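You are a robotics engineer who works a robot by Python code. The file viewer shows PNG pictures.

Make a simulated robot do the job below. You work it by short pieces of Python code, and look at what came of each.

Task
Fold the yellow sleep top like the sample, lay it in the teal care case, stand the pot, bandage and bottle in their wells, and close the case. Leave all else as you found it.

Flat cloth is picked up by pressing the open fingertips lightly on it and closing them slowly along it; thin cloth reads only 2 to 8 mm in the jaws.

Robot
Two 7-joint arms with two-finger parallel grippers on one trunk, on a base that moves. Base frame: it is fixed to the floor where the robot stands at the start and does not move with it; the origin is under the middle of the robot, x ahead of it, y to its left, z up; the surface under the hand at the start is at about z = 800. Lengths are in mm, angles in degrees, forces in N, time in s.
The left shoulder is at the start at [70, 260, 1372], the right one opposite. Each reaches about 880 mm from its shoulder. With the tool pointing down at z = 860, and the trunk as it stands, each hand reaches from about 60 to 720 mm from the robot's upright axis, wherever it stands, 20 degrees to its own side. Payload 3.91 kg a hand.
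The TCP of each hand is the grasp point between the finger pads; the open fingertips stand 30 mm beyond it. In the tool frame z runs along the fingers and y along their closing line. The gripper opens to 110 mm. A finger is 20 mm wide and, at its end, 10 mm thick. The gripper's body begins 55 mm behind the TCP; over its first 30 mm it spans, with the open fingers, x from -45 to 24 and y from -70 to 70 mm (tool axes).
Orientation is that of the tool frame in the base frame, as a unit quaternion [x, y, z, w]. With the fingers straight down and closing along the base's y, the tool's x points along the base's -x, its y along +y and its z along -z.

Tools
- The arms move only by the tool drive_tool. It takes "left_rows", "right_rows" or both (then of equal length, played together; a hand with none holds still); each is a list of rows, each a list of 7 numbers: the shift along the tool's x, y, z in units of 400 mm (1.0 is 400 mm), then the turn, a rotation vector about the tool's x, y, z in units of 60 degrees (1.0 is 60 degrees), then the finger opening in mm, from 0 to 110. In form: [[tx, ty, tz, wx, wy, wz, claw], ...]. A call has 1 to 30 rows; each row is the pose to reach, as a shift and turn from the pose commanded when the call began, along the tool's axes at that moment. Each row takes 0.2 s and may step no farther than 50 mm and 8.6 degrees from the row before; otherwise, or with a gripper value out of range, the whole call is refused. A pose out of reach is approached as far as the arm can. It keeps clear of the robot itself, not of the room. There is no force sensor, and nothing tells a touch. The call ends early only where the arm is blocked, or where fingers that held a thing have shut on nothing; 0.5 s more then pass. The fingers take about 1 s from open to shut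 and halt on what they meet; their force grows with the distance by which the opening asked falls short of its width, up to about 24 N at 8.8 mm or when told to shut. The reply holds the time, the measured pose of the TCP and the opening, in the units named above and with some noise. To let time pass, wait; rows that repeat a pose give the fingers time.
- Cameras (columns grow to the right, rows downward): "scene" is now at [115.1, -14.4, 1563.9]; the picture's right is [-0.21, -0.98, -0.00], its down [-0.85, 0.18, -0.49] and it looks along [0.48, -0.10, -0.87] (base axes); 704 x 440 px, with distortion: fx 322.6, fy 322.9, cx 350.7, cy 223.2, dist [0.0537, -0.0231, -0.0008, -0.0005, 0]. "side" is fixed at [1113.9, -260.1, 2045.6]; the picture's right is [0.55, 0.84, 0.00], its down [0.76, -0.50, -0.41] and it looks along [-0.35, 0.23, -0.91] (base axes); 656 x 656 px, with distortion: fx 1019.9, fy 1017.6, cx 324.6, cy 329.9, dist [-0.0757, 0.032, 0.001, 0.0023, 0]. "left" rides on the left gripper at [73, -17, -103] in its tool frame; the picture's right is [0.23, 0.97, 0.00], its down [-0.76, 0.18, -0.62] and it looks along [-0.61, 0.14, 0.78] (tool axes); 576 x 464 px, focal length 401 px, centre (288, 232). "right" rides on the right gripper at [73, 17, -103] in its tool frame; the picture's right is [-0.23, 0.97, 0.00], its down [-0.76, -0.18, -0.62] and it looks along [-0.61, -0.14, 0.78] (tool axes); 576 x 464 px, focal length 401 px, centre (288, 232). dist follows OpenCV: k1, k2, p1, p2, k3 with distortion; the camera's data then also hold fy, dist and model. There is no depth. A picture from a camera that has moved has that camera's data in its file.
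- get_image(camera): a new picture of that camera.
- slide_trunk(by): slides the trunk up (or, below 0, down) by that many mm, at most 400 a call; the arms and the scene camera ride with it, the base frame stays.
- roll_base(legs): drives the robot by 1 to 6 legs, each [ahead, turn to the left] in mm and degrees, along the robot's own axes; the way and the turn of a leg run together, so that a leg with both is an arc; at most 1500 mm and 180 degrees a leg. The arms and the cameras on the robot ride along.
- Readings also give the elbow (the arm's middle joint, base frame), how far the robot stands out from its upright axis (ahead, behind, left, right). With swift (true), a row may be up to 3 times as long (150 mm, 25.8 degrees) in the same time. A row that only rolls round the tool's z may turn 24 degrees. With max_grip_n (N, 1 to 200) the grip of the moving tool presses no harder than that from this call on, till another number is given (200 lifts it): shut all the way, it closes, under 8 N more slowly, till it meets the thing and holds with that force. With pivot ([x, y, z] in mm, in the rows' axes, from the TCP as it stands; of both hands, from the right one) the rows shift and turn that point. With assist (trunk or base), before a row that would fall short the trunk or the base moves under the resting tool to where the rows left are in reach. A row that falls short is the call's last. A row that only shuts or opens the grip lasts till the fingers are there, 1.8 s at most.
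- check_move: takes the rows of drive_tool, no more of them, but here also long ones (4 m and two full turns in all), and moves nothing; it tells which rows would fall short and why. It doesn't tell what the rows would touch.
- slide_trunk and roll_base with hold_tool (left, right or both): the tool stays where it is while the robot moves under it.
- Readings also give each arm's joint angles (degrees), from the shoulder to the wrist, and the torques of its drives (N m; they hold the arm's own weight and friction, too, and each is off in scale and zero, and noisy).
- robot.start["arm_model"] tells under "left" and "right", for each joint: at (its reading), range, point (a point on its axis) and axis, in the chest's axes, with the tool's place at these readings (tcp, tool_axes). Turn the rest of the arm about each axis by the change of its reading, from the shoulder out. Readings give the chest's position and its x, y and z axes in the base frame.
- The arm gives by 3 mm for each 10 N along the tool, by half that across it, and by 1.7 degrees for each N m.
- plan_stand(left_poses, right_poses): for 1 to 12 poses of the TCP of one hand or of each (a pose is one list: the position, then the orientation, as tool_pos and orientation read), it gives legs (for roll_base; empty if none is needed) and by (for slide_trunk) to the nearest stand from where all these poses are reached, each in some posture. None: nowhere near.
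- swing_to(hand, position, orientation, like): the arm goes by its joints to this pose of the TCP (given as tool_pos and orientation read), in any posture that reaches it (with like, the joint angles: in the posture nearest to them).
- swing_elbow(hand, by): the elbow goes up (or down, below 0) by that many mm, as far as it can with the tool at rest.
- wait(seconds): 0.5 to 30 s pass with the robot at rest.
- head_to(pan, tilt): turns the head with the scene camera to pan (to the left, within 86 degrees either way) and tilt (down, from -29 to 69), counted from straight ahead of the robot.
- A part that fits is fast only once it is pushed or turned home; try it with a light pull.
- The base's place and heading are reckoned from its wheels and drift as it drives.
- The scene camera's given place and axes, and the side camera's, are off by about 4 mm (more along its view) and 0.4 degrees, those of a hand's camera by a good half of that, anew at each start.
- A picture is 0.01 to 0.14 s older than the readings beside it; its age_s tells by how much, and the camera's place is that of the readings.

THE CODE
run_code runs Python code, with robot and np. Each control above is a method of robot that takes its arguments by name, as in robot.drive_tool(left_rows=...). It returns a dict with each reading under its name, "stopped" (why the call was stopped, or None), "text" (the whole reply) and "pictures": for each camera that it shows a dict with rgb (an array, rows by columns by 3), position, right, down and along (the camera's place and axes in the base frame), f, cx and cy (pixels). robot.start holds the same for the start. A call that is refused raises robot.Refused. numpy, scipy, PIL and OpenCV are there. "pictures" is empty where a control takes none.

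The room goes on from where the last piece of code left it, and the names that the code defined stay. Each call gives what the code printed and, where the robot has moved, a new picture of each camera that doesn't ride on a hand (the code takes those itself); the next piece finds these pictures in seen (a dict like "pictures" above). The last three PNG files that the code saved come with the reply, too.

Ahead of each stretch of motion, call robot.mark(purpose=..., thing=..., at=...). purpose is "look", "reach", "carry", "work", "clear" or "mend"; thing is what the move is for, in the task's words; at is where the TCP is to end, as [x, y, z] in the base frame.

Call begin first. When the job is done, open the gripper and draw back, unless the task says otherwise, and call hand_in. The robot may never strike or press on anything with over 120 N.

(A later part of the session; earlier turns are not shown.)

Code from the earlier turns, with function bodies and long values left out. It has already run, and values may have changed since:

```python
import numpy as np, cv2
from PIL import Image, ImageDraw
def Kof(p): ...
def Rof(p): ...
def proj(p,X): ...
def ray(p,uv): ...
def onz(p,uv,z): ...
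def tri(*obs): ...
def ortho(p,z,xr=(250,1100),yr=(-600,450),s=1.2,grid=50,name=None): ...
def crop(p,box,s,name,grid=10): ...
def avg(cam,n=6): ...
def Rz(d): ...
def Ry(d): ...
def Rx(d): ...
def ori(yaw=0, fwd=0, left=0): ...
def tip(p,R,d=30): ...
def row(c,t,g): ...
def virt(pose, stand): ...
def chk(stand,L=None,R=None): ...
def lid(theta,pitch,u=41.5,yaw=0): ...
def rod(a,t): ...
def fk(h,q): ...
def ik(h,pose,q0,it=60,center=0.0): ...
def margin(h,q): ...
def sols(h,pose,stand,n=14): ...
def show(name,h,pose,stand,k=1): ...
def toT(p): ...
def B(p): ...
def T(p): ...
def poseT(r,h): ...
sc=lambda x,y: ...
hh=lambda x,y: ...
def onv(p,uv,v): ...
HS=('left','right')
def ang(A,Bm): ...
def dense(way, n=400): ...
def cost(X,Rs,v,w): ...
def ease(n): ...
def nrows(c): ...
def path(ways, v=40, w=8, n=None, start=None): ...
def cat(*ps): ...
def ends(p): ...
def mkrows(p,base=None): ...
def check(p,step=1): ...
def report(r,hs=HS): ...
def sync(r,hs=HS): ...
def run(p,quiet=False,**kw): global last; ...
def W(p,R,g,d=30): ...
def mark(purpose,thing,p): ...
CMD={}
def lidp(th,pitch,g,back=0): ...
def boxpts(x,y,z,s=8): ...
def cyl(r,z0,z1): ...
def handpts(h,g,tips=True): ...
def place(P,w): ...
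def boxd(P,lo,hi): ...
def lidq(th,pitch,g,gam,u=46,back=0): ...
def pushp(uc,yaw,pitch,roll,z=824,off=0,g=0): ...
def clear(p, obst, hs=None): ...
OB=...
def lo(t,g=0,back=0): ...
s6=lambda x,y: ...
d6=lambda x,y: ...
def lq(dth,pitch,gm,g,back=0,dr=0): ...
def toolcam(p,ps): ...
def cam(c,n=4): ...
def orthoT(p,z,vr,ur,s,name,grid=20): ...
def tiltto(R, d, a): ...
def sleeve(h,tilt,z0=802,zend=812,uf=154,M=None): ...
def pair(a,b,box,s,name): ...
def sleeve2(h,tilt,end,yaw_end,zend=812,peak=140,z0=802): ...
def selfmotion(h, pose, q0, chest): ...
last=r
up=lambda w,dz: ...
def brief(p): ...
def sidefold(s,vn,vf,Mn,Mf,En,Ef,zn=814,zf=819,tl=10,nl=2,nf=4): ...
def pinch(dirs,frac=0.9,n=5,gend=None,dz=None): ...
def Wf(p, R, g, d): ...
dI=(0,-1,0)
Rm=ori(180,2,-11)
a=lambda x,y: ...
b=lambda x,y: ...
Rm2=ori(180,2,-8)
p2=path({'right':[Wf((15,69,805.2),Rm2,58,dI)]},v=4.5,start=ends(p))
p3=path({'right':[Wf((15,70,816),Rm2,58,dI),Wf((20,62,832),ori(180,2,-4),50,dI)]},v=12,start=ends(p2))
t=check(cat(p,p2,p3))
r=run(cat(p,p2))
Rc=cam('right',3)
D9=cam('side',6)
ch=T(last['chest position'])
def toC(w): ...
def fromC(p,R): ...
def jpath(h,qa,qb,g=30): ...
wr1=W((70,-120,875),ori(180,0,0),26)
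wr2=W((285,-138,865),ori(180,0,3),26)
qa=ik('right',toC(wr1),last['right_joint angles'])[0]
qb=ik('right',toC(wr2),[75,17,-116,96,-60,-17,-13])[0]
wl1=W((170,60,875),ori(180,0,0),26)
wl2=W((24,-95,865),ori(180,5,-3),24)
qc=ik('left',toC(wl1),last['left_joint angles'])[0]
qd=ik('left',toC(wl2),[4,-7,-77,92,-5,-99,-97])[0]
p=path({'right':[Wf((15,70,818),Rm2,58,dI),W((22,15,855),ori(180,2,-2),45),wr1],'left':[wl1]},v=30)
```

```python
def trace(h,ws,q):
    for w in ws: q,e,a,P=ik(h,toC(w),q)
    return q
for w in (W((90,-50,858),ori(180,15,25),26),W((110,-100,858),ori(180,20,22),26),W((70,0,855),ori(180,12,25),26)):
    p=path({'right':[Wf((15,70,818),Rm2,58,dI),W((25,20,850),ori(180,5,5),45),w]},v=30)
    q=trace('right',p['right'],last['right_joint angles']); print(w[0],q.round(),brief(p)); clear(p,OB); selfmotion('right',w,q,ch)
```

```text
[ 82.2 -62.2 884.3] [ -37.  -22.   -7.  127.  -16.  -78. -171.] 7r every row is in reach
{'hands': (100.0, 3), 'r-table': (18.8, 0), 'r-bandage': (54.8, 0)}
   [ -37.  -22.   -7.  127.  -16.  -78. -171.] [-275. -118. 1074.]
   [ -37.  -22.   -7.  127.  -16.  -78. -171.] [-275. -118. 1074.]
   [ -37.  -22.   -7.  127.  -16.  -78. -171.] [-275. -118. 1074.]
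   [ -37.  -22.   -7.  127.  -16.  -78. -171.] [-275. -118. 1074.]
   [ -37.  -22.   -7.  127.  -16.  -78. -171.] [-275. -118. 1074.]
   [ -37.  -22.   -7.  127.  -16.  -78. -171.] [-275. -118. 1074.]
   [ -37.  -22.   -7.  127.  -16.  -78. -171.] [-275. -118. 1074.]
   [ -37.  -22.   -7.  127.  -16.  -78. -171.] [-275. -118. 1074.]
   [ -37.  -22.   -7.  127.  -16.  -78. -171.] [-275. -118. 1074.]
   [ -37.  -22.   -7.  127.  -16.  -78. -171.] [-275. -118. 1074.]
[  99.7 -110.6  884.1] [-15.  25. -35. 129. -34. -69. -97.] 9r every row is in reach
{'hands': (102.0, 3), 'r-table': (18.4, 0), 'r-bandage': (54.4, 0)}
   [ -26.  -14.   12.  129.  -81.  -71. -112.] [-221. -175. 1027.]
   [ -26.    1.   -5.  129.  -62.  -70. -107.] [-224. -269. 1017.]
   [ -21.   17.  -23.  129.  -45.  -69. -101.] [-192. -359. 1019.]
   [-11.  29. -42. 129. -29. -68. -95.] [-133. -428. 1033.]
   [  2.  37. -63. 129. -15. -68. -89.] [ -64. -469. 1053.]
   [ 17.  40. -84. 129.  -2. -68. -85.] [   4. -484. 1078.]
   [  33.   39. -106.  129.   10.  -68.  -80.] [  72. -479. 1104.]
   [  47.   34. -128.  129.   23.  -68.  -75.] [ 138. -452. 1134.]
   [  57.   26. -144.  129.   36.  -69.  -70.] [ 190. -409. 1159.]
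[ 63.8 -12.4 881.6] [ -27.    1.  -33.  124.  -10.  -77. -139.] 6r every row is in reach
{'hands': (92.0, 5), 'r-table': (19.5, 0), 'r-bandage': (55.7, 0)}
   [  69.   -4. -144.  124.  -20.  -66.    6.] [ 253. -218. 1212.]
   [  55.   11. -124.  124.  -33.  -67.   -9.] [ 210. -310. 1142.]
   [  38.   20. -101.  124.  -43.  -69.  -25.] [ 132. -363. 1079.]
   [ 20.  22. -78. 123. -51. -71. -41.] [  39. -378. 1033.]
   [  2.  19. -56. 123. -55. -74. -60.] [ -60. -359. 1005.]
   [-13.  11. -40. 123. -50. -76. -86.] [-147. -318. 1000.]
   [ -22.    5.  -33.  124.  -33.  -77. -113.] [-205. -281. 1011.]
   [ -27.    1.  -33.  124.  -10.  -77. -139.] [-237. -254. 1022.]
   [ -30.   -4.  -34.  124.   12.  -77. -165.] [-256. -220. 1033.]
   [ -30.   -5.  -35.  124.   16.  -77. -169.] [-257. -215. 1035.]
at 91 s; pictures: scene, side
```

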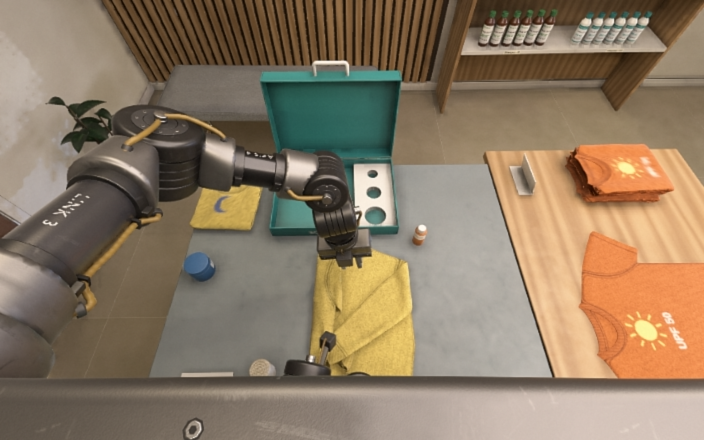

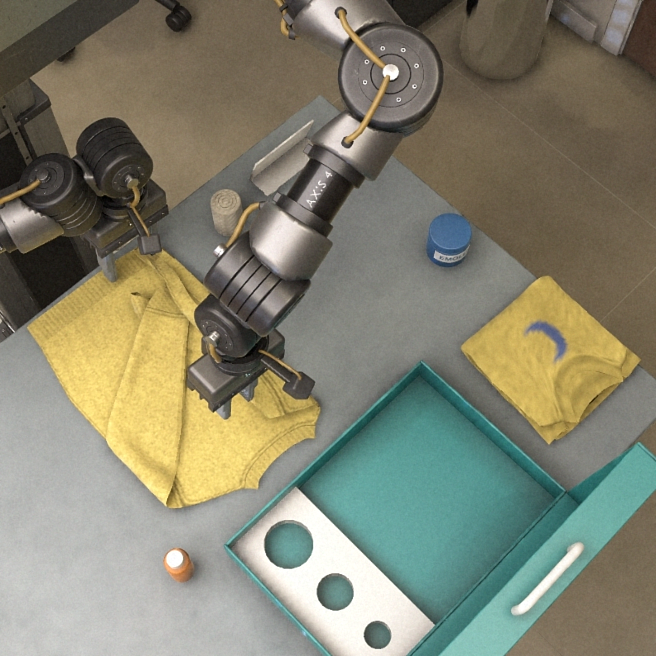

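```python
w=W((115,-105,858),ori(180,18,18),26)
p=path({'right':[Wf((15,70,818),Rm2,58,dI),W((25,20,850),ori(180,5,5),45),w]},v=30)
t=check(p); assert 'every' in t
mark('reach','right shoulder of the yellow sleep top',[287,-139,832])
r=run(p)
selfmotion('right',w,r['right_joint angles'],ch)
D9=cam('side',4);orthoT(D9,808,(-40,420),(-300,300),2,'c.png',50)
```

```text
9 rows, step 1 : right hand would fall short: row 9 (row 9: joint 7 at its end (1 is at the shoulder); short by 10.0 mm and 1.0 degrees; another posture of the arm reaches the last pose; with assist the robot looks for a place from which the rows are in reach)
Traceback (most recent call last):
  File "code51", line 3, in <module>
    t=check(p); assert 'every' in t
                       ^^^^^^^^^^^^
AssertionError
at 91 s; pictures: scene, side
```

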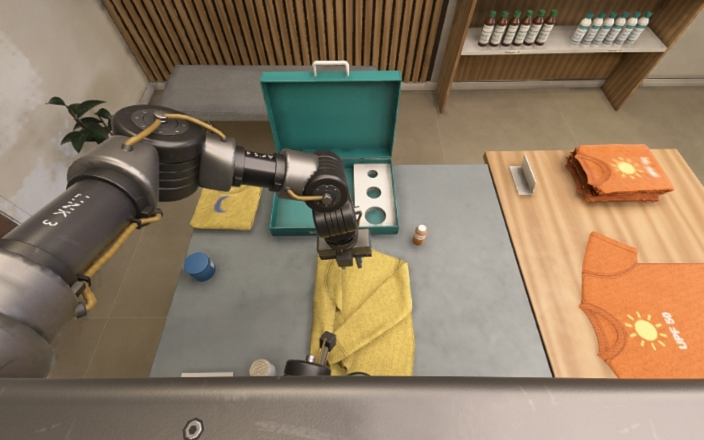

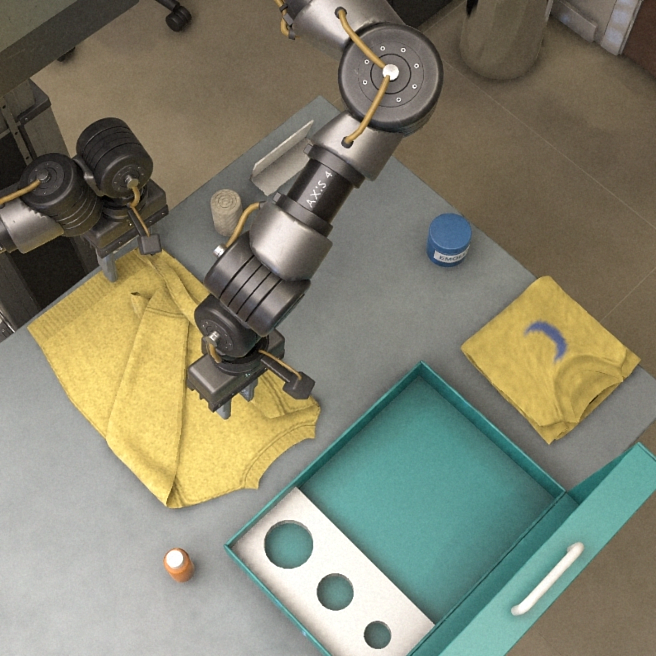

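```python
for w in (W((90,20,858),ori(180,25,5),26),W((120,-40,858),ori(180,30,0),26),W((150,-100,858),ori(180,35,0),26),W((130,-60,858),ori(180,30,-10),26)):
    p=path({'right':[Wf((15,70,818),Rm2,58,dI),W((30,35,850),ori(180,10,-3),45),w]},v=30)
    q=trace('right',p['right'],last['right_joint angles']); print(w[0],q.round(),(fk('right',q)[2][3]+ch).round(),brief(p)); clear(p,OB); selfmotion('right',w,q,ch)
```

```text
[ 77.3  17.6 885.1] [  24.   10.  -96.  116.  -12. -102.  -70.] [  63. -297. 1025.] 6r every row is in reach
{'hands': (91.0, 5), 'r-table': (16.8, 0), 'r-bandage': (52.6, 0)}
   [  -1.   -1.  -54.  112.  -82. -109.  -46.] [ -79. -233.  993.]
   [   6.    5.  -66.  114.  -63. -105.  -52.] [ -38. -265.  995.]
   [  13.    8.  -78.  115.  -44. -103.  -59.] [   2. -286. 1004.]
   [  20.   10.  -89.  116.  -24. -102.  -66.] [  41. -297. 1016.]
   [  27.   10. -101.  116.   -4. -102.  -73.] [  77. -296. 1031.]
   [  33.    8. -112.  116.   15. -102.  -81.] [ 110. -284. 1049.]
   [  39.    4. -123.  115.   35. -103.  -88.] [ 139. -261. 1067.]
   [  45.   -2. -134.  114.   55. -104.  -96.] [ 161. -228. 1088.]
   [  49.   -9. -145.  113.   75. -107. -102.] [ 176. -185. 1110.]
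   [  49.   -9. -145.  113.   75. -107. -102.] [ 176. -185. 1110.]
[105. -40. 884.] [  29.   16.  -99.  119.  -16. -104.  -67.] [  86. -338. 1043.] 7r every row is in reach
{'hands': (81.0, 6), 'r-table': (18.8, 0), 'r-bandage': (54.5, 0)}
   [   1.    7.  -55.  116.  -79. -110.  -49.] [ -62. -282.  993.]
   [   8.   11.  -65.  117.  -65. -107.  -52.] [ -26. -308. 1000.]
   [  14.   14.  -75.  118.  -50. -106.  -56.] [   9. -326. 1010.]
   [  21.   16.  -86.  119.  -35. -105.  -61.] [  44. -337. 1024.]
   [  27.   16.  -96.  119.  -20. -104.  -65.] [  78. -339. 1039.]
   [  33.   15. -106.  119.   -5. -104.  -70.] [ 109. -334. 1055.]
   [  39.   13. -117.  119.   11. -104.  -75.] [ 138. -320. 1073.]
   [  45.    9. -126.  119.   26. -104.  -80.] [ 164. -299. 1090.]
   [  49.    5. -136.  119.   42. -105.  -84.] [ 184. -271. 1107.]
   [  53.   -1. -145.  118.   57. -106.  -89.] [ 199. -236. 1124.]
   [  53.   -1. -145.  118.   57. -106.  -89.] [ 199. -236. 1124.]
[ 132.8 -100.   882.6] [  38.   23. -106.  123.  -23. -100.  -53.] [ 124. -385. 1082.] 9r every row is in reach
{'hands': (89.0, 5), 'r-table': (19.3, 0), 'r-bandage': (54.9, 0)}
   [   9.   18.  -61.  121.  -80. -104.  -39.] [ -14. -354. 1010.]
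   [  16.   21.  -72.  121.  -66. -103.  -42.] [  22. -374. 1026.]
   [  23.   24.  -84.  122.  -51. -101.  -45.] [  58. -385. 1043.]
   [  31.   24.  -95.  122.  -37. -101.  -49.] [  92. -389. 1062.]
   [  38.   23. -106.  123.  -23. -100.  -53.] [ 124. -385. 1082.]
   [  44.   21. -117.  123.   -8. -100.  -57.] [ 154. -374. 1102.]
   [  50.   18. -128.  123.    7. -100.  -61.] [ 181. -354. 1120.]
   [  55.   13. -138.  123.   22. -100.  -65.] [ 203. -327. 1138.]
   [  58.    9. -146.  122.   34. -100.  -68.] [ 217. -303. 1149.]
[115.  -55.5 883.6] [  25.   15.  -94.  117.  -15. -111.  -77.] [  70. -331. 1033.] 8r every row is in reach
{'hands': (70.0, 7), 'r-table': (18.0, 0), 'r-bandage': (53.7, 0)}
   [   9.   11.  -68.  115.  -52. -114.  -66.] [ -18. -308. 1001.]
   [  14.   13.  -75.  116.  -41. -113.  -69.] [   9. -320. 1009.]
   [  19.   14.  -83.  116.  -30. -112.  -72.] [  35. -327. 1019.]
   [  24.   15.  -91.  117.  -19. -111.  -76.] [  61. -331. 1029.]
   [  29.   15.  -99.  117.   -8. -111.  -79.] [  87. -329. 1041.]
   [  33.   14. -107.  117.    4. -111.  -82.] [ 111. -323. 1054.]
   [  38.   12. -115.  117.   15. -111.  -86.] [ 133. -313. 1067.]
   [  42.    9. -122.  116.   27. -112.  -89.] [ 153. -298. 1081.]
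   [  46.    6. -130.  116.   38. -112.  -93.] [ 171. -279. 1095.]
   [  50.    2. -137.  116.   50. -114.  -96.] [ 186. -255. 1109.]
   [  51.    1. -139.  115.   53. -114.  -97.] [ 190. -247. 1114.]
at 91 s; pictures: scene, side
```

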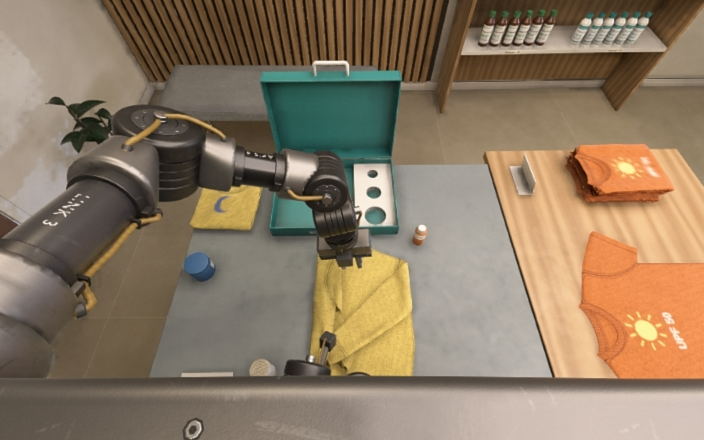

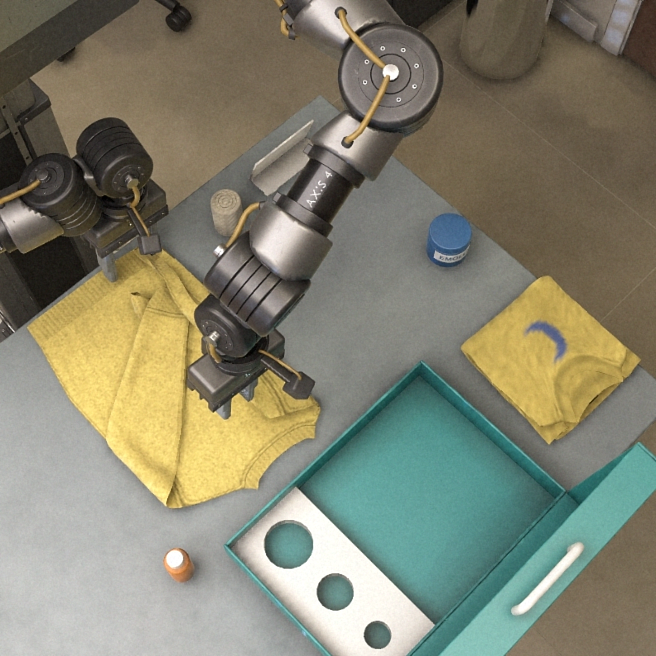

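```python
for w in (W((100,-30,858),ori(180,26,20),26),W((130,-60,858),ori(180,30,20),26),W((80,30,856),ori(180,20,20),26)):
    p=path({'right':[Wf((15,70,818),Rm2,58,dI),W((30,35,850),ori(180,12,0),45),w]},v=30)
    q=trace('right',p['right'],last['right_joint angles']); print(w[0],q.round(),(fk('right',q)[2][3]+ch).round(),brief(p)); clear(p,OB); selfmotion('right',w,q,ch)
```

```text
[ 86.8 -39.2 883.3] [  53.   12. -128.  125.  -21.  -85.  -20.] [ 201. -315. 1132.] 7r every row is in reach
{'hands': (104.0, 4), 'r-table': (18.9, 0), 'r-bandage': (54.8, 0)}
   [ 34.  15. -96. 123. -80. -87.   6.] [ 116. -329. 1059.]
   [  39.   15. -103.  123.  -69.  -87.    2.] [ 138. -331. 1075.]
   [  43.   15. -110.  124.  -57.  -86.   -3.] [ 158. -330. 1091.]
   [  47.   14. -116.  124.  -45.  -86.   -8.] [ 174. -328. 1106.]
   [  50.   13. -122.  124.  -33.  -85.  -14.] [ 189. -323. 1119.]
   [  53.   12. -128.  125.  -21.  -85.  -20.] [ 201. -315. 1132.]
   [  56.   10. -134.  125.   -9.  -85.  -26.] [ 212. -305. 1143.]
   [  58.    8. -140.  125.    3.  -85.  -31.] [ 220. -292. 1152.]
   [  60.    5. -146.  125.   15.  -85.  -37.] [ 226. -277. 1160.]
   [  60.    5. -146.  125.   15.  -85.  -37.] [ 226. -277. 1160.]
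[115.  -68.9 882.4] [  64.    4. -142.  125.  -25.  -85.    2.] [ 243. -272. 1186.] 9r every row is in reach
{'hands': (102.0, 5), 'r-table': (17.6, 0), 'r-bandage': (53.5, 0)}
   [  47.   12. -114.  123.  -81.  -88.   26.] [ 179. -315. 1107.]
   [  50.   11. -118.  123.  -73.  -87.   23.] [ 192. -311. 1121.]
   [  53.   11. -122.  124.  -65.  -86.   20.] [ 204. -306. 1133.]
   [  56.    9. -127.  124.  -57.  -86.   17.] [ 214. -300. 1146.]
   [  58.    8. -131.  124.  -49.  -86.   13.] [ 223. -294. 1157.]
   [  61.    7. -134.  124.  -41.  -85.    9.] [ 231. -288. 1168.]
   [  63.    6. -138.  125.  -33.  -85.    6.] [ 237. -280. 1177.]
   [  64.    4. -142.  125.  -25.  -85.    2.] [ 243. -272. 1186.]
   [  66.    3. -146.  125.  -17.  -85.   -2.] [ 247. -263. 1194.]
   [  66.    3. -146.  125.  -17.  -85.   -2.] [ 247. -263. 1194.]
[ 69.7  20.4 882.5] [  29.   16. -102.  120.   -9.  -84.  -62.] [  87. -339. 1044.] 6r every row is in reach
{'hands': (88.0, 5), 'r-table': (19.2, 0), 'r-bandage': (55.1, 0)}
   [ 19.   9. -77. 117. -81. -86. -14.] [  42. -293. 1016.]
   [ 22.  12. -84. 118. -61. -85. -28.] [  58. -313. 1025.]
   [ 25.  15. -90. 119. -41. -84. -41.] [  70. -329. 1033.]
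   [ 28.  16. -97. 120. -21. -84. -54.] [  81. -337. 1040.]
   [  30.   16. -104.  120.   -1.  -84.  -67.] [  92. -338. 1046.]
   [  32.   15. -112.  120.   19.  -84.  -80.] [ 101. -332. 1050.]
   [  34.   13. -119.  119.   39.  -84.  -93.] [ 109. -319. 1052.]
   [  35.    9. -125.  119.   58.  -85. -107.] [ 114. -300. 1053.]
   [  36.    5. -131.  117.   78.  -86. -120.] [ 120. -274. 1054.]
   [  37.    4. -132.  117.   82.  -86. -123.] [ 121. -268. 1055.]
at 91 s; pictures: scene, side
```

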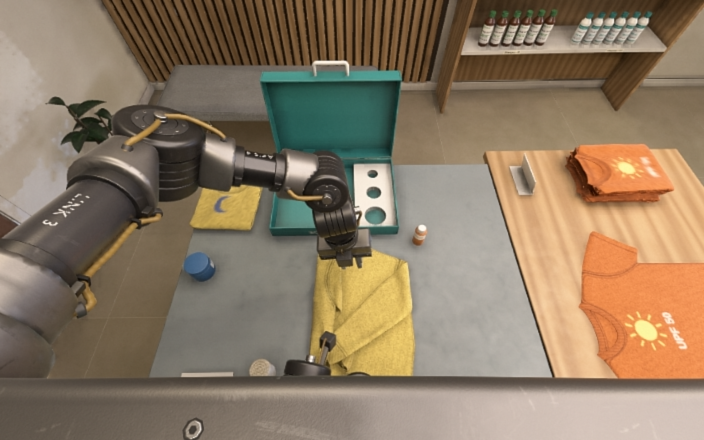

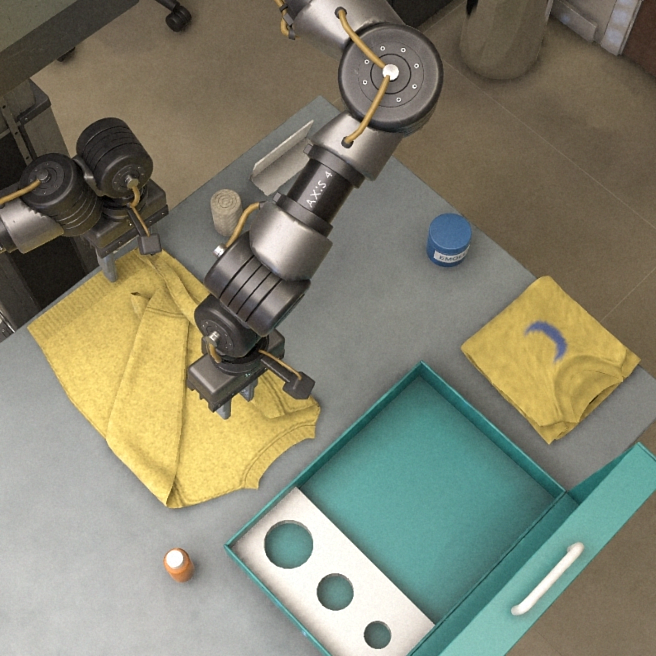

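```python
def swap(a,b):
    wr=[Wf((15,70,818),Rm2,58,dI),W((30,35,850),ori(180,12,0),45),W((130,-65,858),ori(180,30,20),28),W((215,-155,862),ori(180,14,20),26),W((285,-138,842),ori(180,0,5),26)]
    wl=[W((235,75,868),ori(180,8,-16),26),W((135,85,860),ori(180,a,-b),26),W((35,-25,850),ori(180,14,-2),24),W((16,-106,832),ori(180,6,0),24)]
    return wr,wl
for a_,b_ in ((30,18),(28,14),(24,20),(12,25)):
    wr,wl=swap(a_,b_)
    pr_=path({'right':wr},v=30,w=6,n=22)['right']; pl_=path({'left':wl},v=30,w=6,n=22)['left']
    k=5; p={'right':pr_+[pr_[-1]]*k,'left':[CMD['left']]*k+pl_}
    print(a_,b_,len(pr_),len(pl_),brief(p)); clear(p,OB)
    for h in HS:
        q=trace(h,p[h],last[h+'_joint angles']); print('  ',h,q.round(),(fk(h,q)[2][3]+ch).round())
```

```text
30 18 22 22 27r left hand would fall short: row 17, 18, 19, 20, 21, 22, 23, 24, 25, 26, 27 (row 17: joint 5, 7 at its end (1 is at the shoulder); short by 23.0 mm and 4.0 degrees; the last pose is in reach with the trunk moved by -750.0 mm
{'hands': (80.0, 10), 'r-table': (15.8, 0), 'r-bandage': (51.8, 0), 'l-table': (31.0, 26), 'l-bandage': (28.6, 14)}
   left [   8.   -4.  -85.  100.    6. -105. -101.] [ -34.  200. 1000.]
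   right [  87.    8. -144.   97.  -31.   -9.   -5.] [ 287. -299. 1327.]
28 14 22 22 27r right hand would fall short: row 12, 13, 14, 15, 16, 17, 18, 19, 20, 21, 22, 23 (row 12: joint 3 at its end (1 is at the shoulder); short by 17.0 mm and 2.0 degrees; another posture of the arm reaches the last pose
{'hands': (79.0, 10), 'r-table': (15.8, 0), 'r-bandage': (51.8, 0), 'l-table': (31.0, 26), 'l-bandage': (36.1, 14)}
   left [  -4.  -10.  -61.   98.  -50. -107.  -71.] [ -97.  166. 1003.]
   right [  87.    8. -144.   97.  -31.   -9.   -5.] [ 287. -299. 1327.]
24 20 22 22 27r left hand would fall short: row 15 (row 15: the arm can't take that pose from this posture; short by 6.0 mm and 1.0 degrees; the last pose is in reach with the trunk moved by -750.0 mm
{'hands': (80.0, 10), 'r-table': (15.8, 0), 'r-bandage': (51.8, 0), 'l-table': (31.0, 26), 'l-bandage': (31.7, 14)}
   left [  15.   -6.  -99.   99.   38. -106. -117.] [   4.  191. 1009.]
   right [  87.    8. -144.   97.  -31.   -9.   -5.] [ 287. -299. 1327.]
12 25 22 22 27r left hand would fall short: row 21, 22, 23, 24, 25, 26, 27 (row 21: the arm would meet the robot's body; short by 14.0 mm and 2.0 degrees; the last pose is in reach with the trunk moved by -750.0 mm
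{'hands': (84.0, 10), 'r-table': (15.8, 0), 'r-bandage': (51.8, 0), 'l-table': (31.0, 26), 'l-bandage': (36.9, 14)}
   left [  50.  -22. -116.   94.  -83.  -42.   32.] [ 163.   90. 1142.]
   right [  87.    8. -144.   97.  -31.   -9.   -5.] [ 287. -299. 1327.]
at 91 s; pictures: scene, side
```

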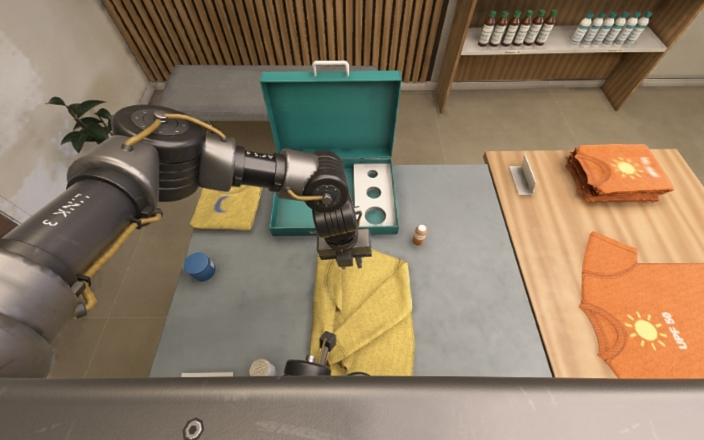

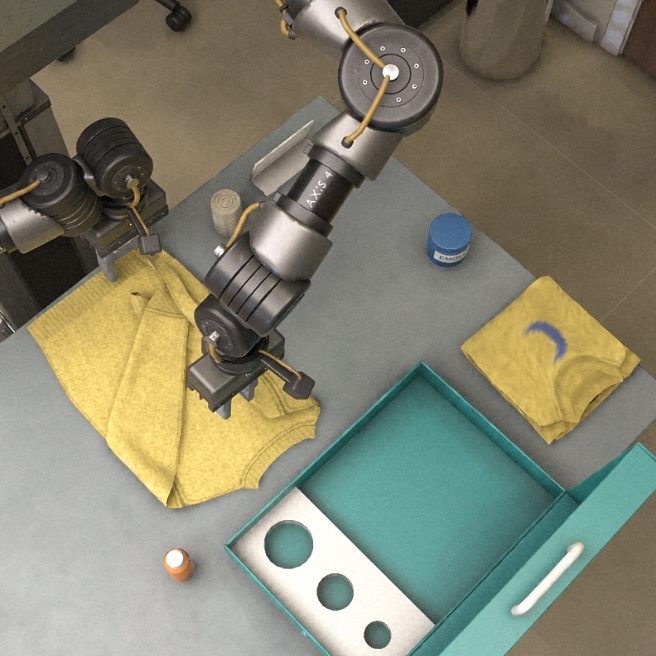

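```python
for w in (W((65,70,852),ori(180,15,26),26),W((75,50,852),ori(180,17,28),26)):
    p=path({'right':[Wf((15,70,818),Rm2,58,dI),W((28,45,845),ori(180,9,2),45),w]},v=30,w=6)
    q=trace('right',p['right'],last['right_joint angles']); print(w[0],q.round(),(fk('right',q)[2][3]+ch).round(),brief(p)); clear(p,OB); selfmotion('right',w,q,ch)
```

```text
[ 57.2  57.3 878. ] [ 17.  15. -90. 117.  -1. -76. -81.] [  20. -332. 1014.] 8r every row is in reach
{'hands': (90.0, 7), 'r-table': (18.3, 0), 'r-bandage': (54.3, 0)}
   [ -18.   -0.  -62.  115.   47.  -70. -170.] [-189. -234. 1007.]
   [  -4.    9.  -76.  116.   41.  -74. -143.] [-111. -290.  993.]
   [   6.   13.  -85.  116.   25.  -76. -116.] [ -45. -320.  999.]
   [ 15.  15. -89. 117.   5. -76. -89.] [   7. -331. 1010.]
   [ 23.  14. -93. 116. -16. -76. -62.] [  55. -327. 1026.]
   [ 32.  11. -99. 116. -35. -75. -35.] [ 109. -305. 1050.]
   [  45.    4. -111.  115.  -46.  -72.   -8.] [ 170. -262. 1093.]
   [  58.   -7. -127.  115.  -47.  -68.   17.] [ 218. -190. 1159.]
   [  69.  -21. -142.  116.  -41.  -64.   36.] [ 226. -109. 1224.]
[ 66.2  36.5 877.3] [  28.   18. -104.  118.    7.  -73.  -74.] [  78. -351. 1042.] 9r every row is in reach
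{'hands': (85.0, 8), 'r-table': (17.6, 0), 'r-bandage': (53.5, 0)}
   [ -29.   -6.  -44.  118.   26.  -67. -171.] [-251. -205. 1033.]
   [ -17.    6.  -58.  118.   28.  -68. -151.] [-186. -277. 1005.]
   [  -4.   14.  -73.  118.   26.  -70. -130.] [-108. -326.  998.]
   [   9.   18.  -87.  118.   21.  -72. -108.] [ -28. -351. 1007.]
   [ 22.  19. -99. 118.  12. -72. -85.] [  45. -356. 1028.]
   [  34.   17. -109.  119.    1.  -73.  -62.] [ 109. -342. 1057.]
   [  45.   12. -119.  118.  -10.  -73.  -39.] [ 165. -312. 1093.]
   [  54.    4. -128.  118.  -19.  -72.  -15.] [ 209. -263. 1135.]
   [  64.   -7. -138.  118.  -26.  -70.    8.] [ 235. -194. 1185.]
   [  69.  -16. -145.  118.  -27.  -69.   23.] [ 237. -140. 1220.]
at 91 s; pictures: scene, side
```

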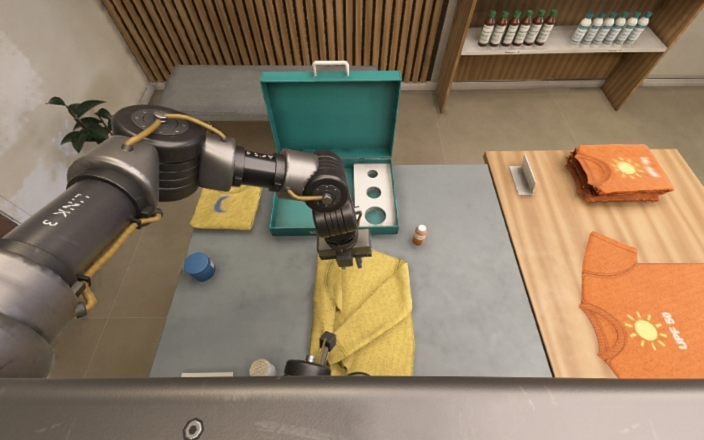

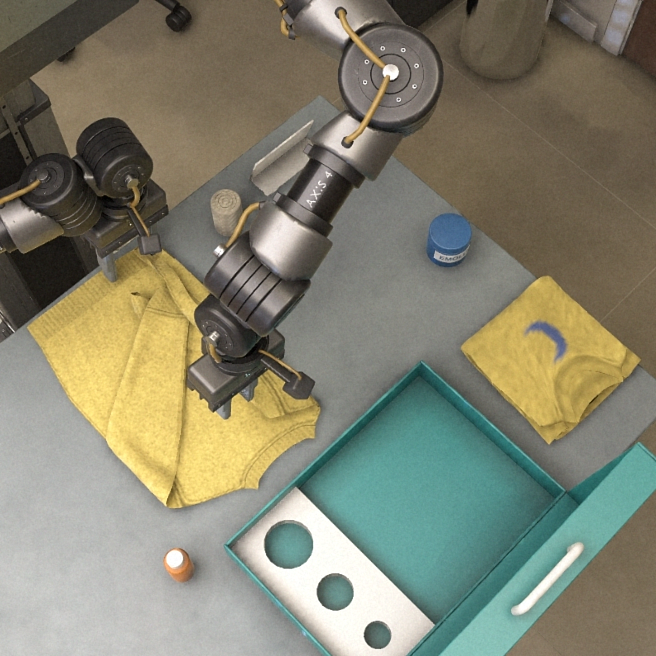

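```python
w=W((72,52,852),ori(180,16,28),26)
p=path({'right':[Wf((15,70,818),Rm2,58,dI),W((28,45,845),ori(180,9,2),45),w]},v=30,w=6)
t=check(p); assert 'every' in t
mark('reach','right shoulder of the yellow sleep top',[287,-139,832])
r=run(p)
r=robot.swing_elbow(hand='right',by=1150-r['right_elbow'][2]); last=r; report(r)
wr=[W((130,-80,860),ori(180,8,22),26),W((215,-165,862),ori(180,3,14),26),W((285,-138,842),ori(180,0,5),26)]
wl=[W((215,65,866),ori(180,2,-12),26),W((115,20,858),ori(180,6,-20),26),W((60,-85,848),ori(180,10,-26),24)]
pr_=path({'right':wr},v=32,w=6,n=15)['right']; pl_=path({'left':wl},v=32,w=6,n=15)['left']
k=1; p={'right':pr_+[pr_[-1]]*k,'left':[CMD['left']]*k+pl_}
print(brief(p)); clear(p,OB)
for h in HS:
    q=trace(h,p[h],last[h+'_joint angles']); print('  ',h,q.round(),(fk(h,q)[2][3]+ch).round())
D9=cam('side',4);orthoT(D9,808,(-40,420),(-300,300),2,'c.png',50)
```

```text
9 rows, step 1 : every row is in reach
right: tcp [ 63.1  39.2 877.5] tip [ 71.3  52.7 852. ] err [-0.6  0.7  0. ] ang 0.2 gap 27.3 q [ 21.  19. -95. 118.   4. -73. -81.] el [  36. -356. 1026.] tq [7.66, -2.46, 2.4, 7.23, 0.39, 0.42, -0.1]
t 93.6 stopped None chest [-158.7   -2.5 1372.2]
left: tcp [285.    0.2 889.5] tip [285.1  -4.2 859.8] err [ 0.   1.  -0.2] ang 0.5 gap 27.3 q [  73.    4. -111.   86.  -58.  -15.  -10.] el [ 273.  252. 1248.] tq [18.1, -1.98, 6.28, 0.96, 0.32, -0.01, 0.15]
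right: tcp [ 63.3  39.4 878.2] tip [ 71.5  53.  852.7] err [-0.4  1.   0.7] ang 0.1 gap 27.3 q [  57.    1. -130.  118.  -24.  -70.   -6.] el [ 217. -246. 1149.] tq [14.15, -2.75, 4.81, 5.07, 0.76, -0.08, -0.11]
t 95.2 stopped None chest [-158.1   -1.2 1372.2]
16r every row is in reach
{'hands': (63.0, 5), 'r-table': (40.1, 15), 'l-table': (37.2, 15)}
   left [  51.    0. -117.  114.  -46.  -63.    1.] [ 197.  232. 1123.]
   right [  84.   11. -137.   97.  -37.  -10.   -8.] [ 282. -317. 1312.]
at 95 s; pictures: scene, side, c.png
```

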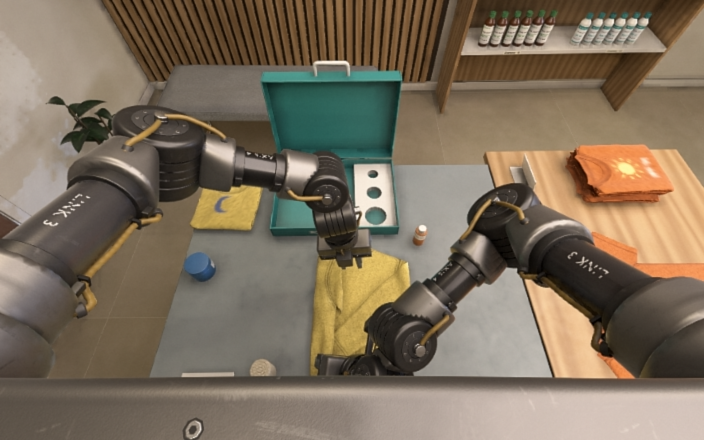

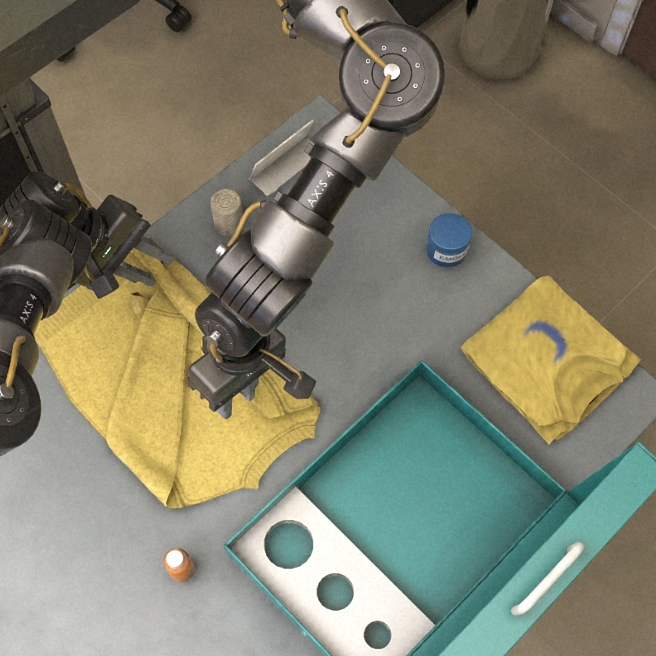

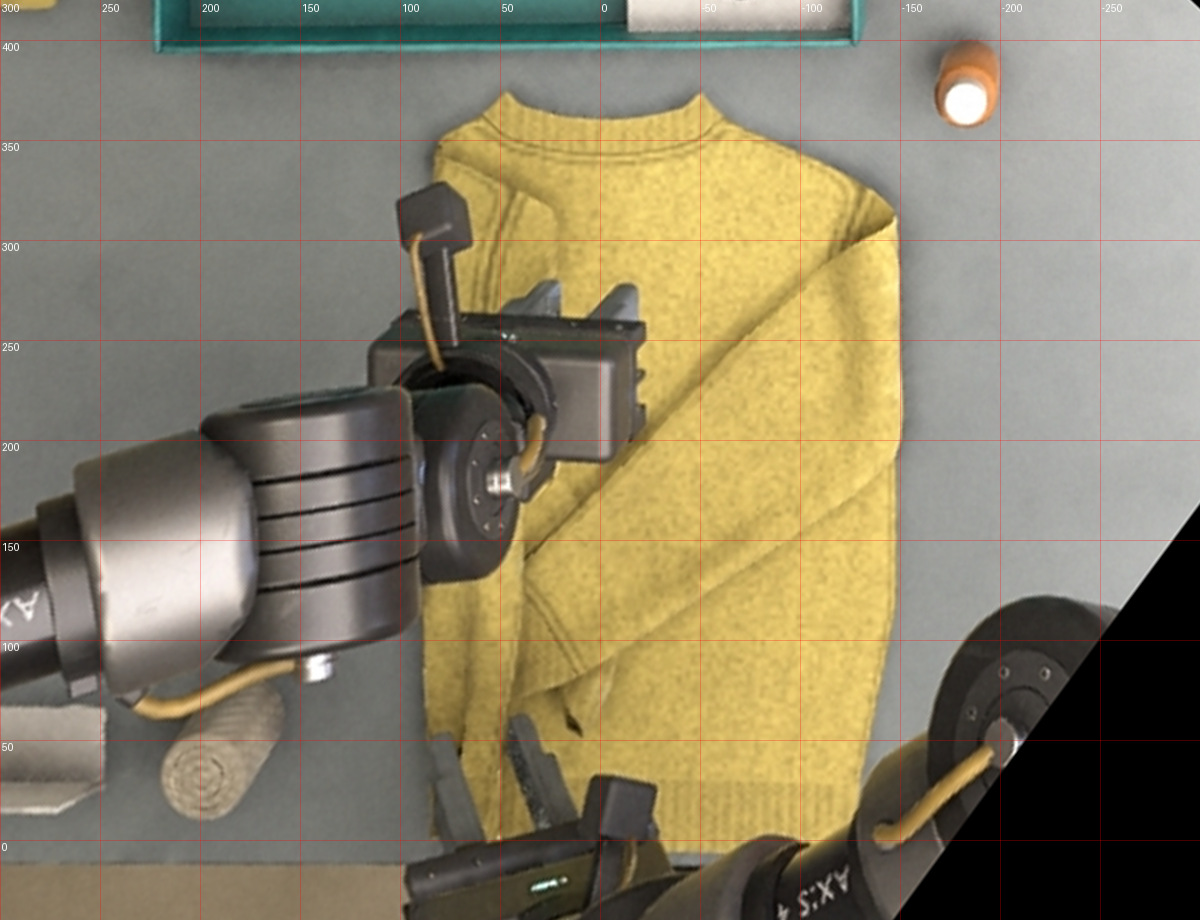

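```python
mark('reach','right side of the yellow sleep top',[16,-110,832])
r=run(p)
r=robot.swing_elbow(hand='left',by=998-r['left_elbow'][2]); last=r; report(r)
La=cam('left',3);Ra=cam('right',3)
A=orthoT(La,802.5,(-30,110),(-190,-60),5,None,10);Bb=orthoT(Ra,807,(220,360),(-190,-60),5,None,10)
im=Image.new('RGB',(A.width*2,A.height)); im.paste(A,(0,0)); im.paste(Bb,(A.width,0)); im.save('a.png')
D9=cam('side',4);orthoT(D9,806,(-40,420),(-300,300),2,'c.png',50)
```

```text
right: tcp [ 284.6 -140.3  872.1] tip [ 284.7 -137.7  842.2] err [-0.4  0.3  0.2] ang 0.2 gap 27.3 q [  78.   17. -124.   96.  -48.  -14.  -14.] el [ 266. -350. 1278.] tq [23.14, 0.18, 5.87, 1.88, 0.26, -0.02, -0.11]
left: tcp [ 54.7 -72.2 874.7] tip [ 59.8 -85.1 848.1] err [-0.1 -0.2  0.1] ang 0.3 gap 24.2 q [  52.    0. -117.  114.  -46.  -63.    2.] el [ 201.  227. 1126.] tq [10.84, -4.69, 4.76, 4.12, 0.7, -0.12, 0.02]
t 99.1 stopped None chest [-158.2   -2.4 1372.6]
left: tcp [ 55.1 -72.8 874.8] tip [ 60.2 -85.7 848.2] err [ 0.3 -0.7  0.2] ang 0.3 gap 24.2 q [  9.  11. -70. 114. -43. -75. -60.] el [ -13.  299. 1002.] tq [4.86, -4.94, 1.29, 5.76, 0.49, 0.28, 0.13]
right: tcp [ 284.4 -140.6  872.2] tip [ 284.4 -138.1  842.3] err [-0.6 -0.   0.3] ang 0.2 gap 27.3 q [  78.   17. -124.   96.  -48.  -14.  -14.] el [ 267. -351. 1278.] tq [22.9, 0.0, 5.58, 1.78, 0.17, 0.02, -0.1]
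t 101.2 stopped None chest [-158.6   -2.9 1372. ]
at 101 s; pictures: scene, side, a.png, c.png
```

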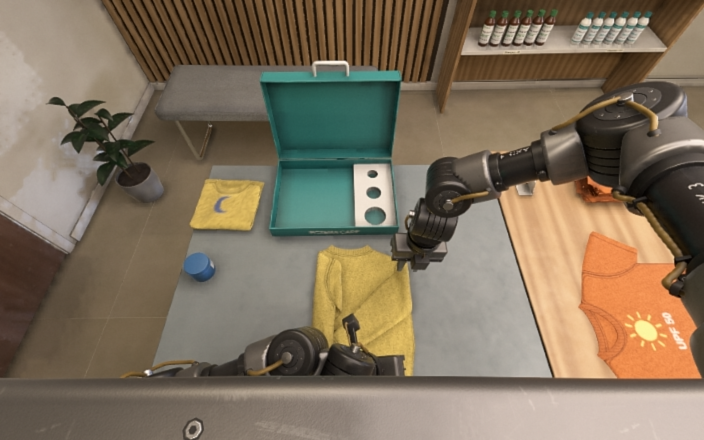

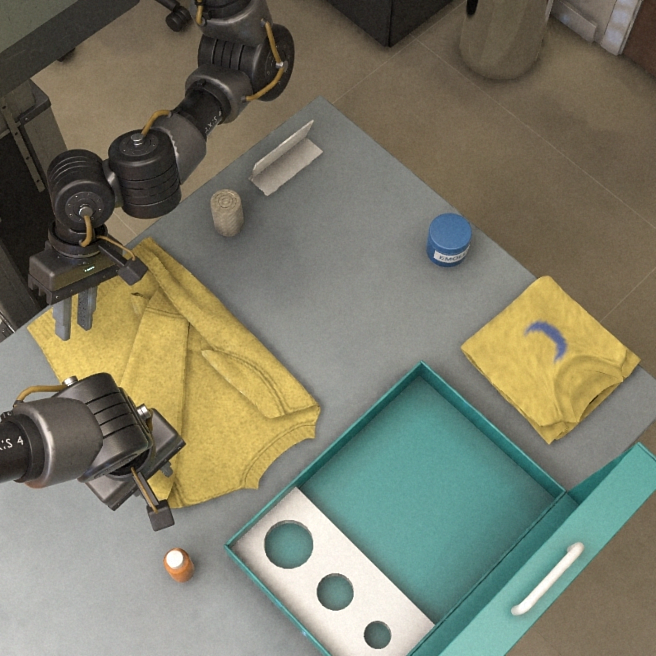

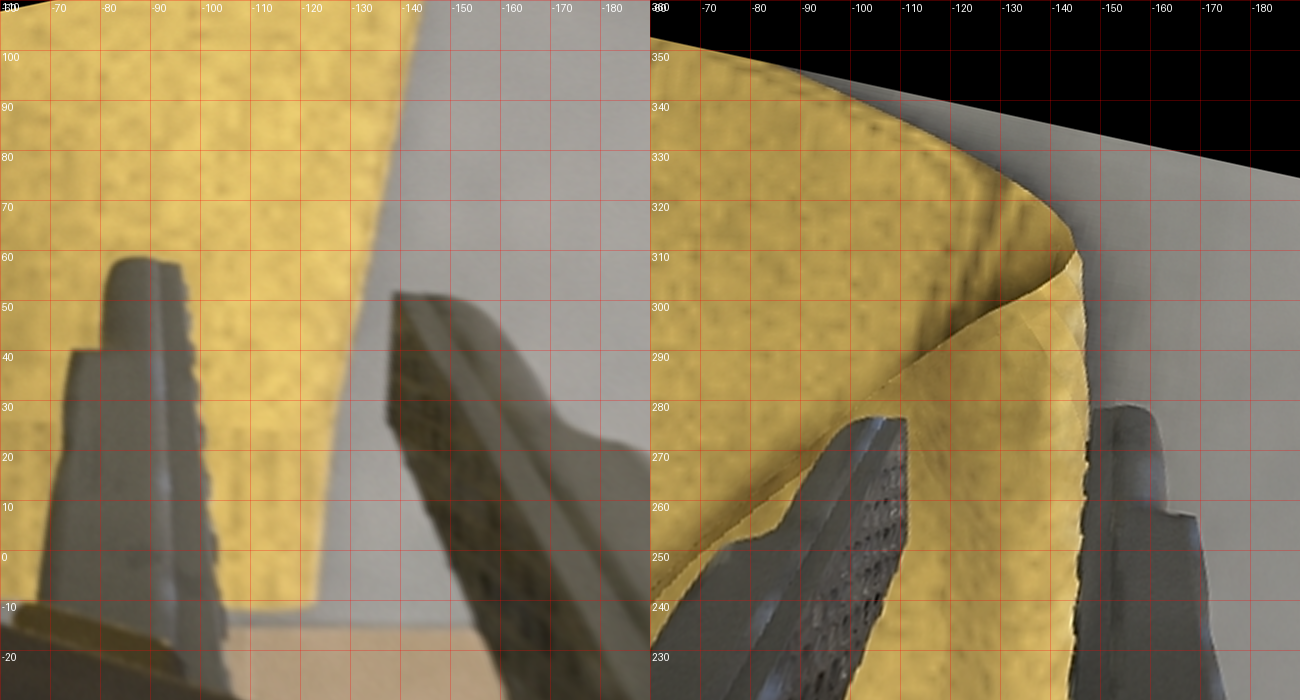

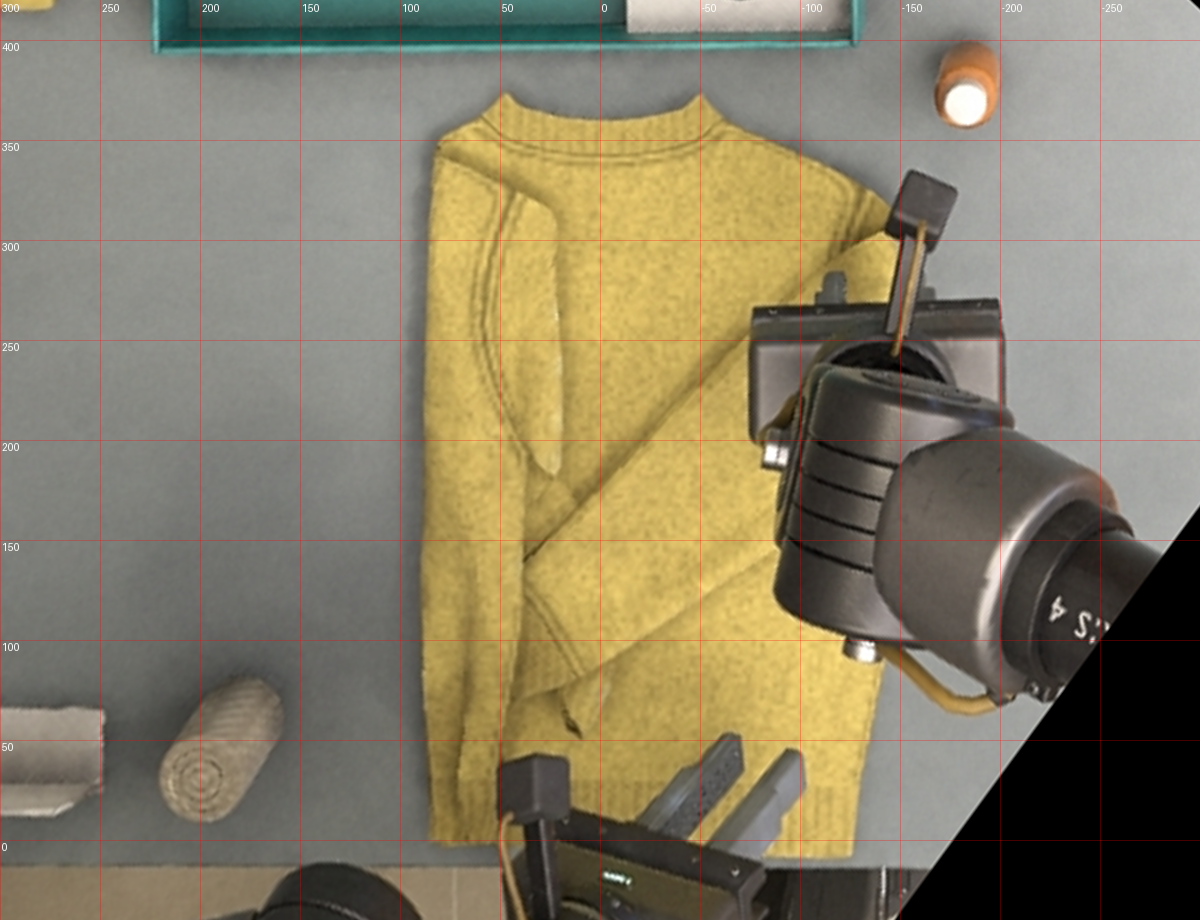

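```python
gf=W((284,-138.5,802.2),ori(180,0,5),25)
for nf in (0,2,3,4,5,6,7):
    gn=W((12,-110.5,800.8+10*np.sin(np.radians(nf))-0.3),ori(180,nf,1.0),23)
    pA=path({'left':[W((18,-106,822),ori(180,nf+2,-4),23),up(gn,8)],'right':[up(gf,16)]},v=18,w=6)
    pA=cat(pA,path({'left':[gn],'right':[gf]},v=6,start=ends(pA)))
    t=brief(pA)
    if 'every' in t: break
print(nf,t); assert 'every' in t
clear(pA,OB)
mark('reach','right side of the yellow sleep top',gn[0])
r=run(pA)
La=cam('left',2);Ra=cam('right',2);pair(La,Ra,(140,20,440,300),2.4,'a.png')
```

```text
0 10r every row is in reach
{'hands': (108.0, 6), 'l-table': (0.1, 9), 'r-table': (0.3, 9), 'r-bottle': (52.7, 9)}
left: tcp [  11.7 -111.3  832.2] tip [  11.8 -110.8  802.2] err [-0.3 -0.3  1.7] ang 0.3 gap 23.4 q [   0.   -7.  -71.   93.  -12. -101.  -97.] el [ -74.  183. 1000.] tq [1.41, -11.2, -0.81, 5.36, -0.02, -0.03, 0.11]
right: tcp [ 283.6 -141.   832.6] tip [ 283.6 -138.4  802.7] err [-0.4  0.1  0.5] ang 0.4 gap 24.4 q [  73.   16. -125.   89.  -45.  -14.  -19.] el [ 259. -343. 1248.] tq [21.35, 0.12, 4.73, 1.37, 0.18, 0.03, -0.13]
t 104.8 stopped None chest [-158.7   -2.6 1371.8]
at 105 s; pictures: scene, side, a.png
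```

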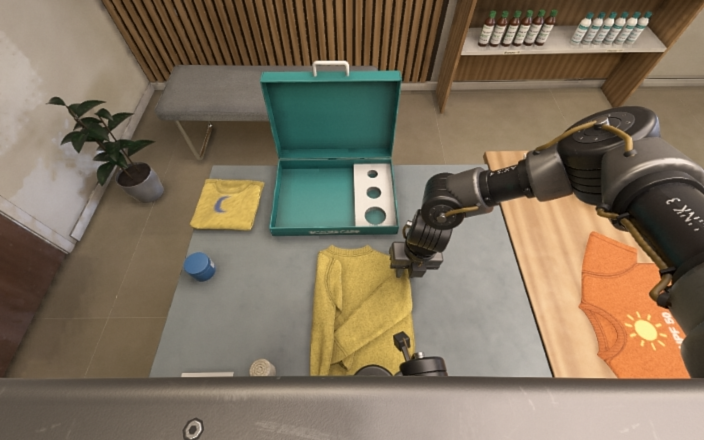

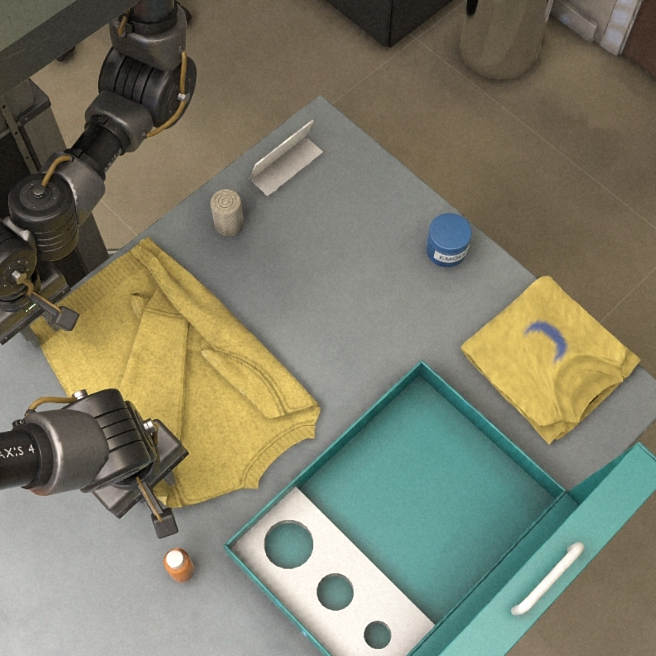

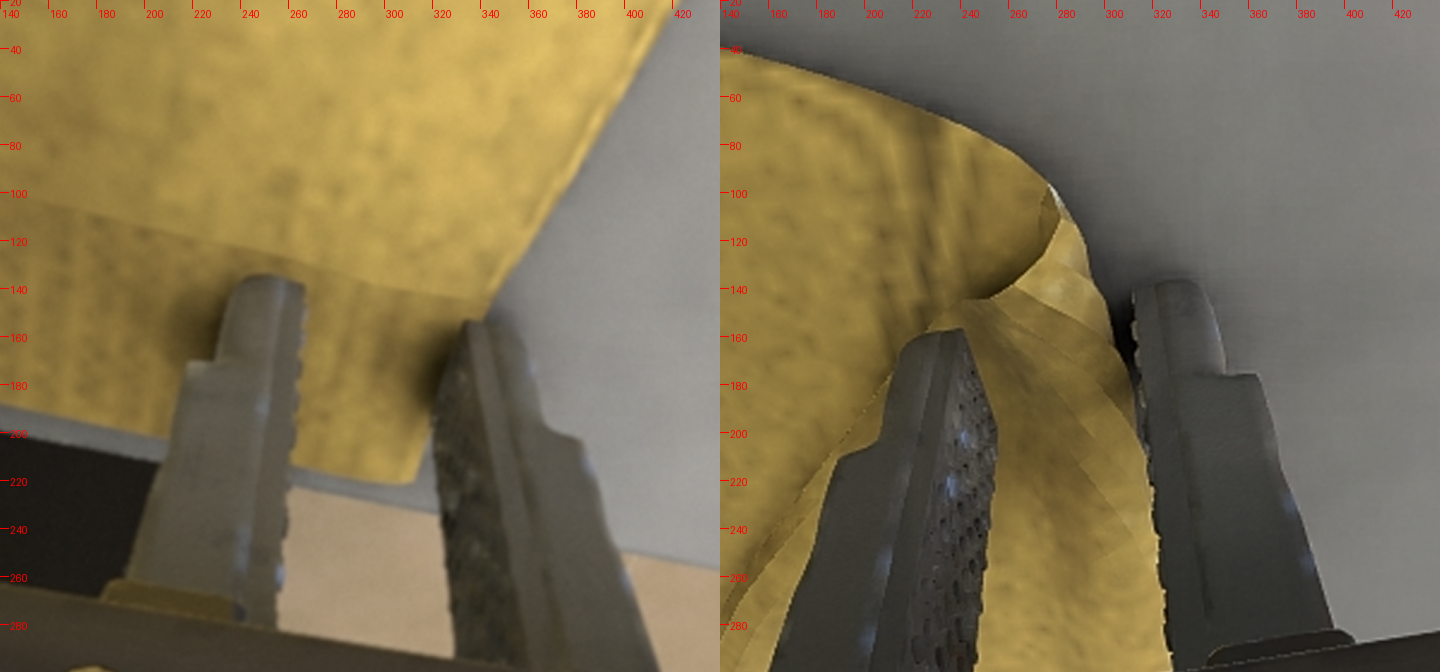

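```python
mark('work','right side of the yellow sleep top (fold it in)',[12,-66,844])
r=run(pinch({'left':(0,1),'right':(0,1)},n=7,frac=0.9,gend={'right':6}))
La=cam('left',2);Ra=cam('right',2);pair(La,Ra,(140,20,440,300),2.4,'a.png')
```

```text
left: tcp [  11.7 -103.4  832.4] tip [  11.8 -103.   802.4] err [-0.3 -0.9  1.9] ang 0.3 gap 4.4 q [   0.   -6.  -70.   95.  -12. -101.  -97.] el [-77. 190. 998.] tq [1.09, -9.12, -0.49, 4.56, 0.0, -0.21, 0.1]
right: tcp [ 283.2 -132.5  833.3] tip [ 283.3 -129.9  803.4] err [-0.8  0.1  1.2] ang 0.2 gap 4.4 q [  73.   15. -125.   89.  -46.  -14.  -18.] el [ 260. -337. 1247.] tq [21.36, -0.69, 4.8, 1.52, 0.26, 0.09, -0.13]
t 111.5 stopped None chest [-158.7   -2.7 1371.8]
at 112 s; pictures: scene, side, a.png
```

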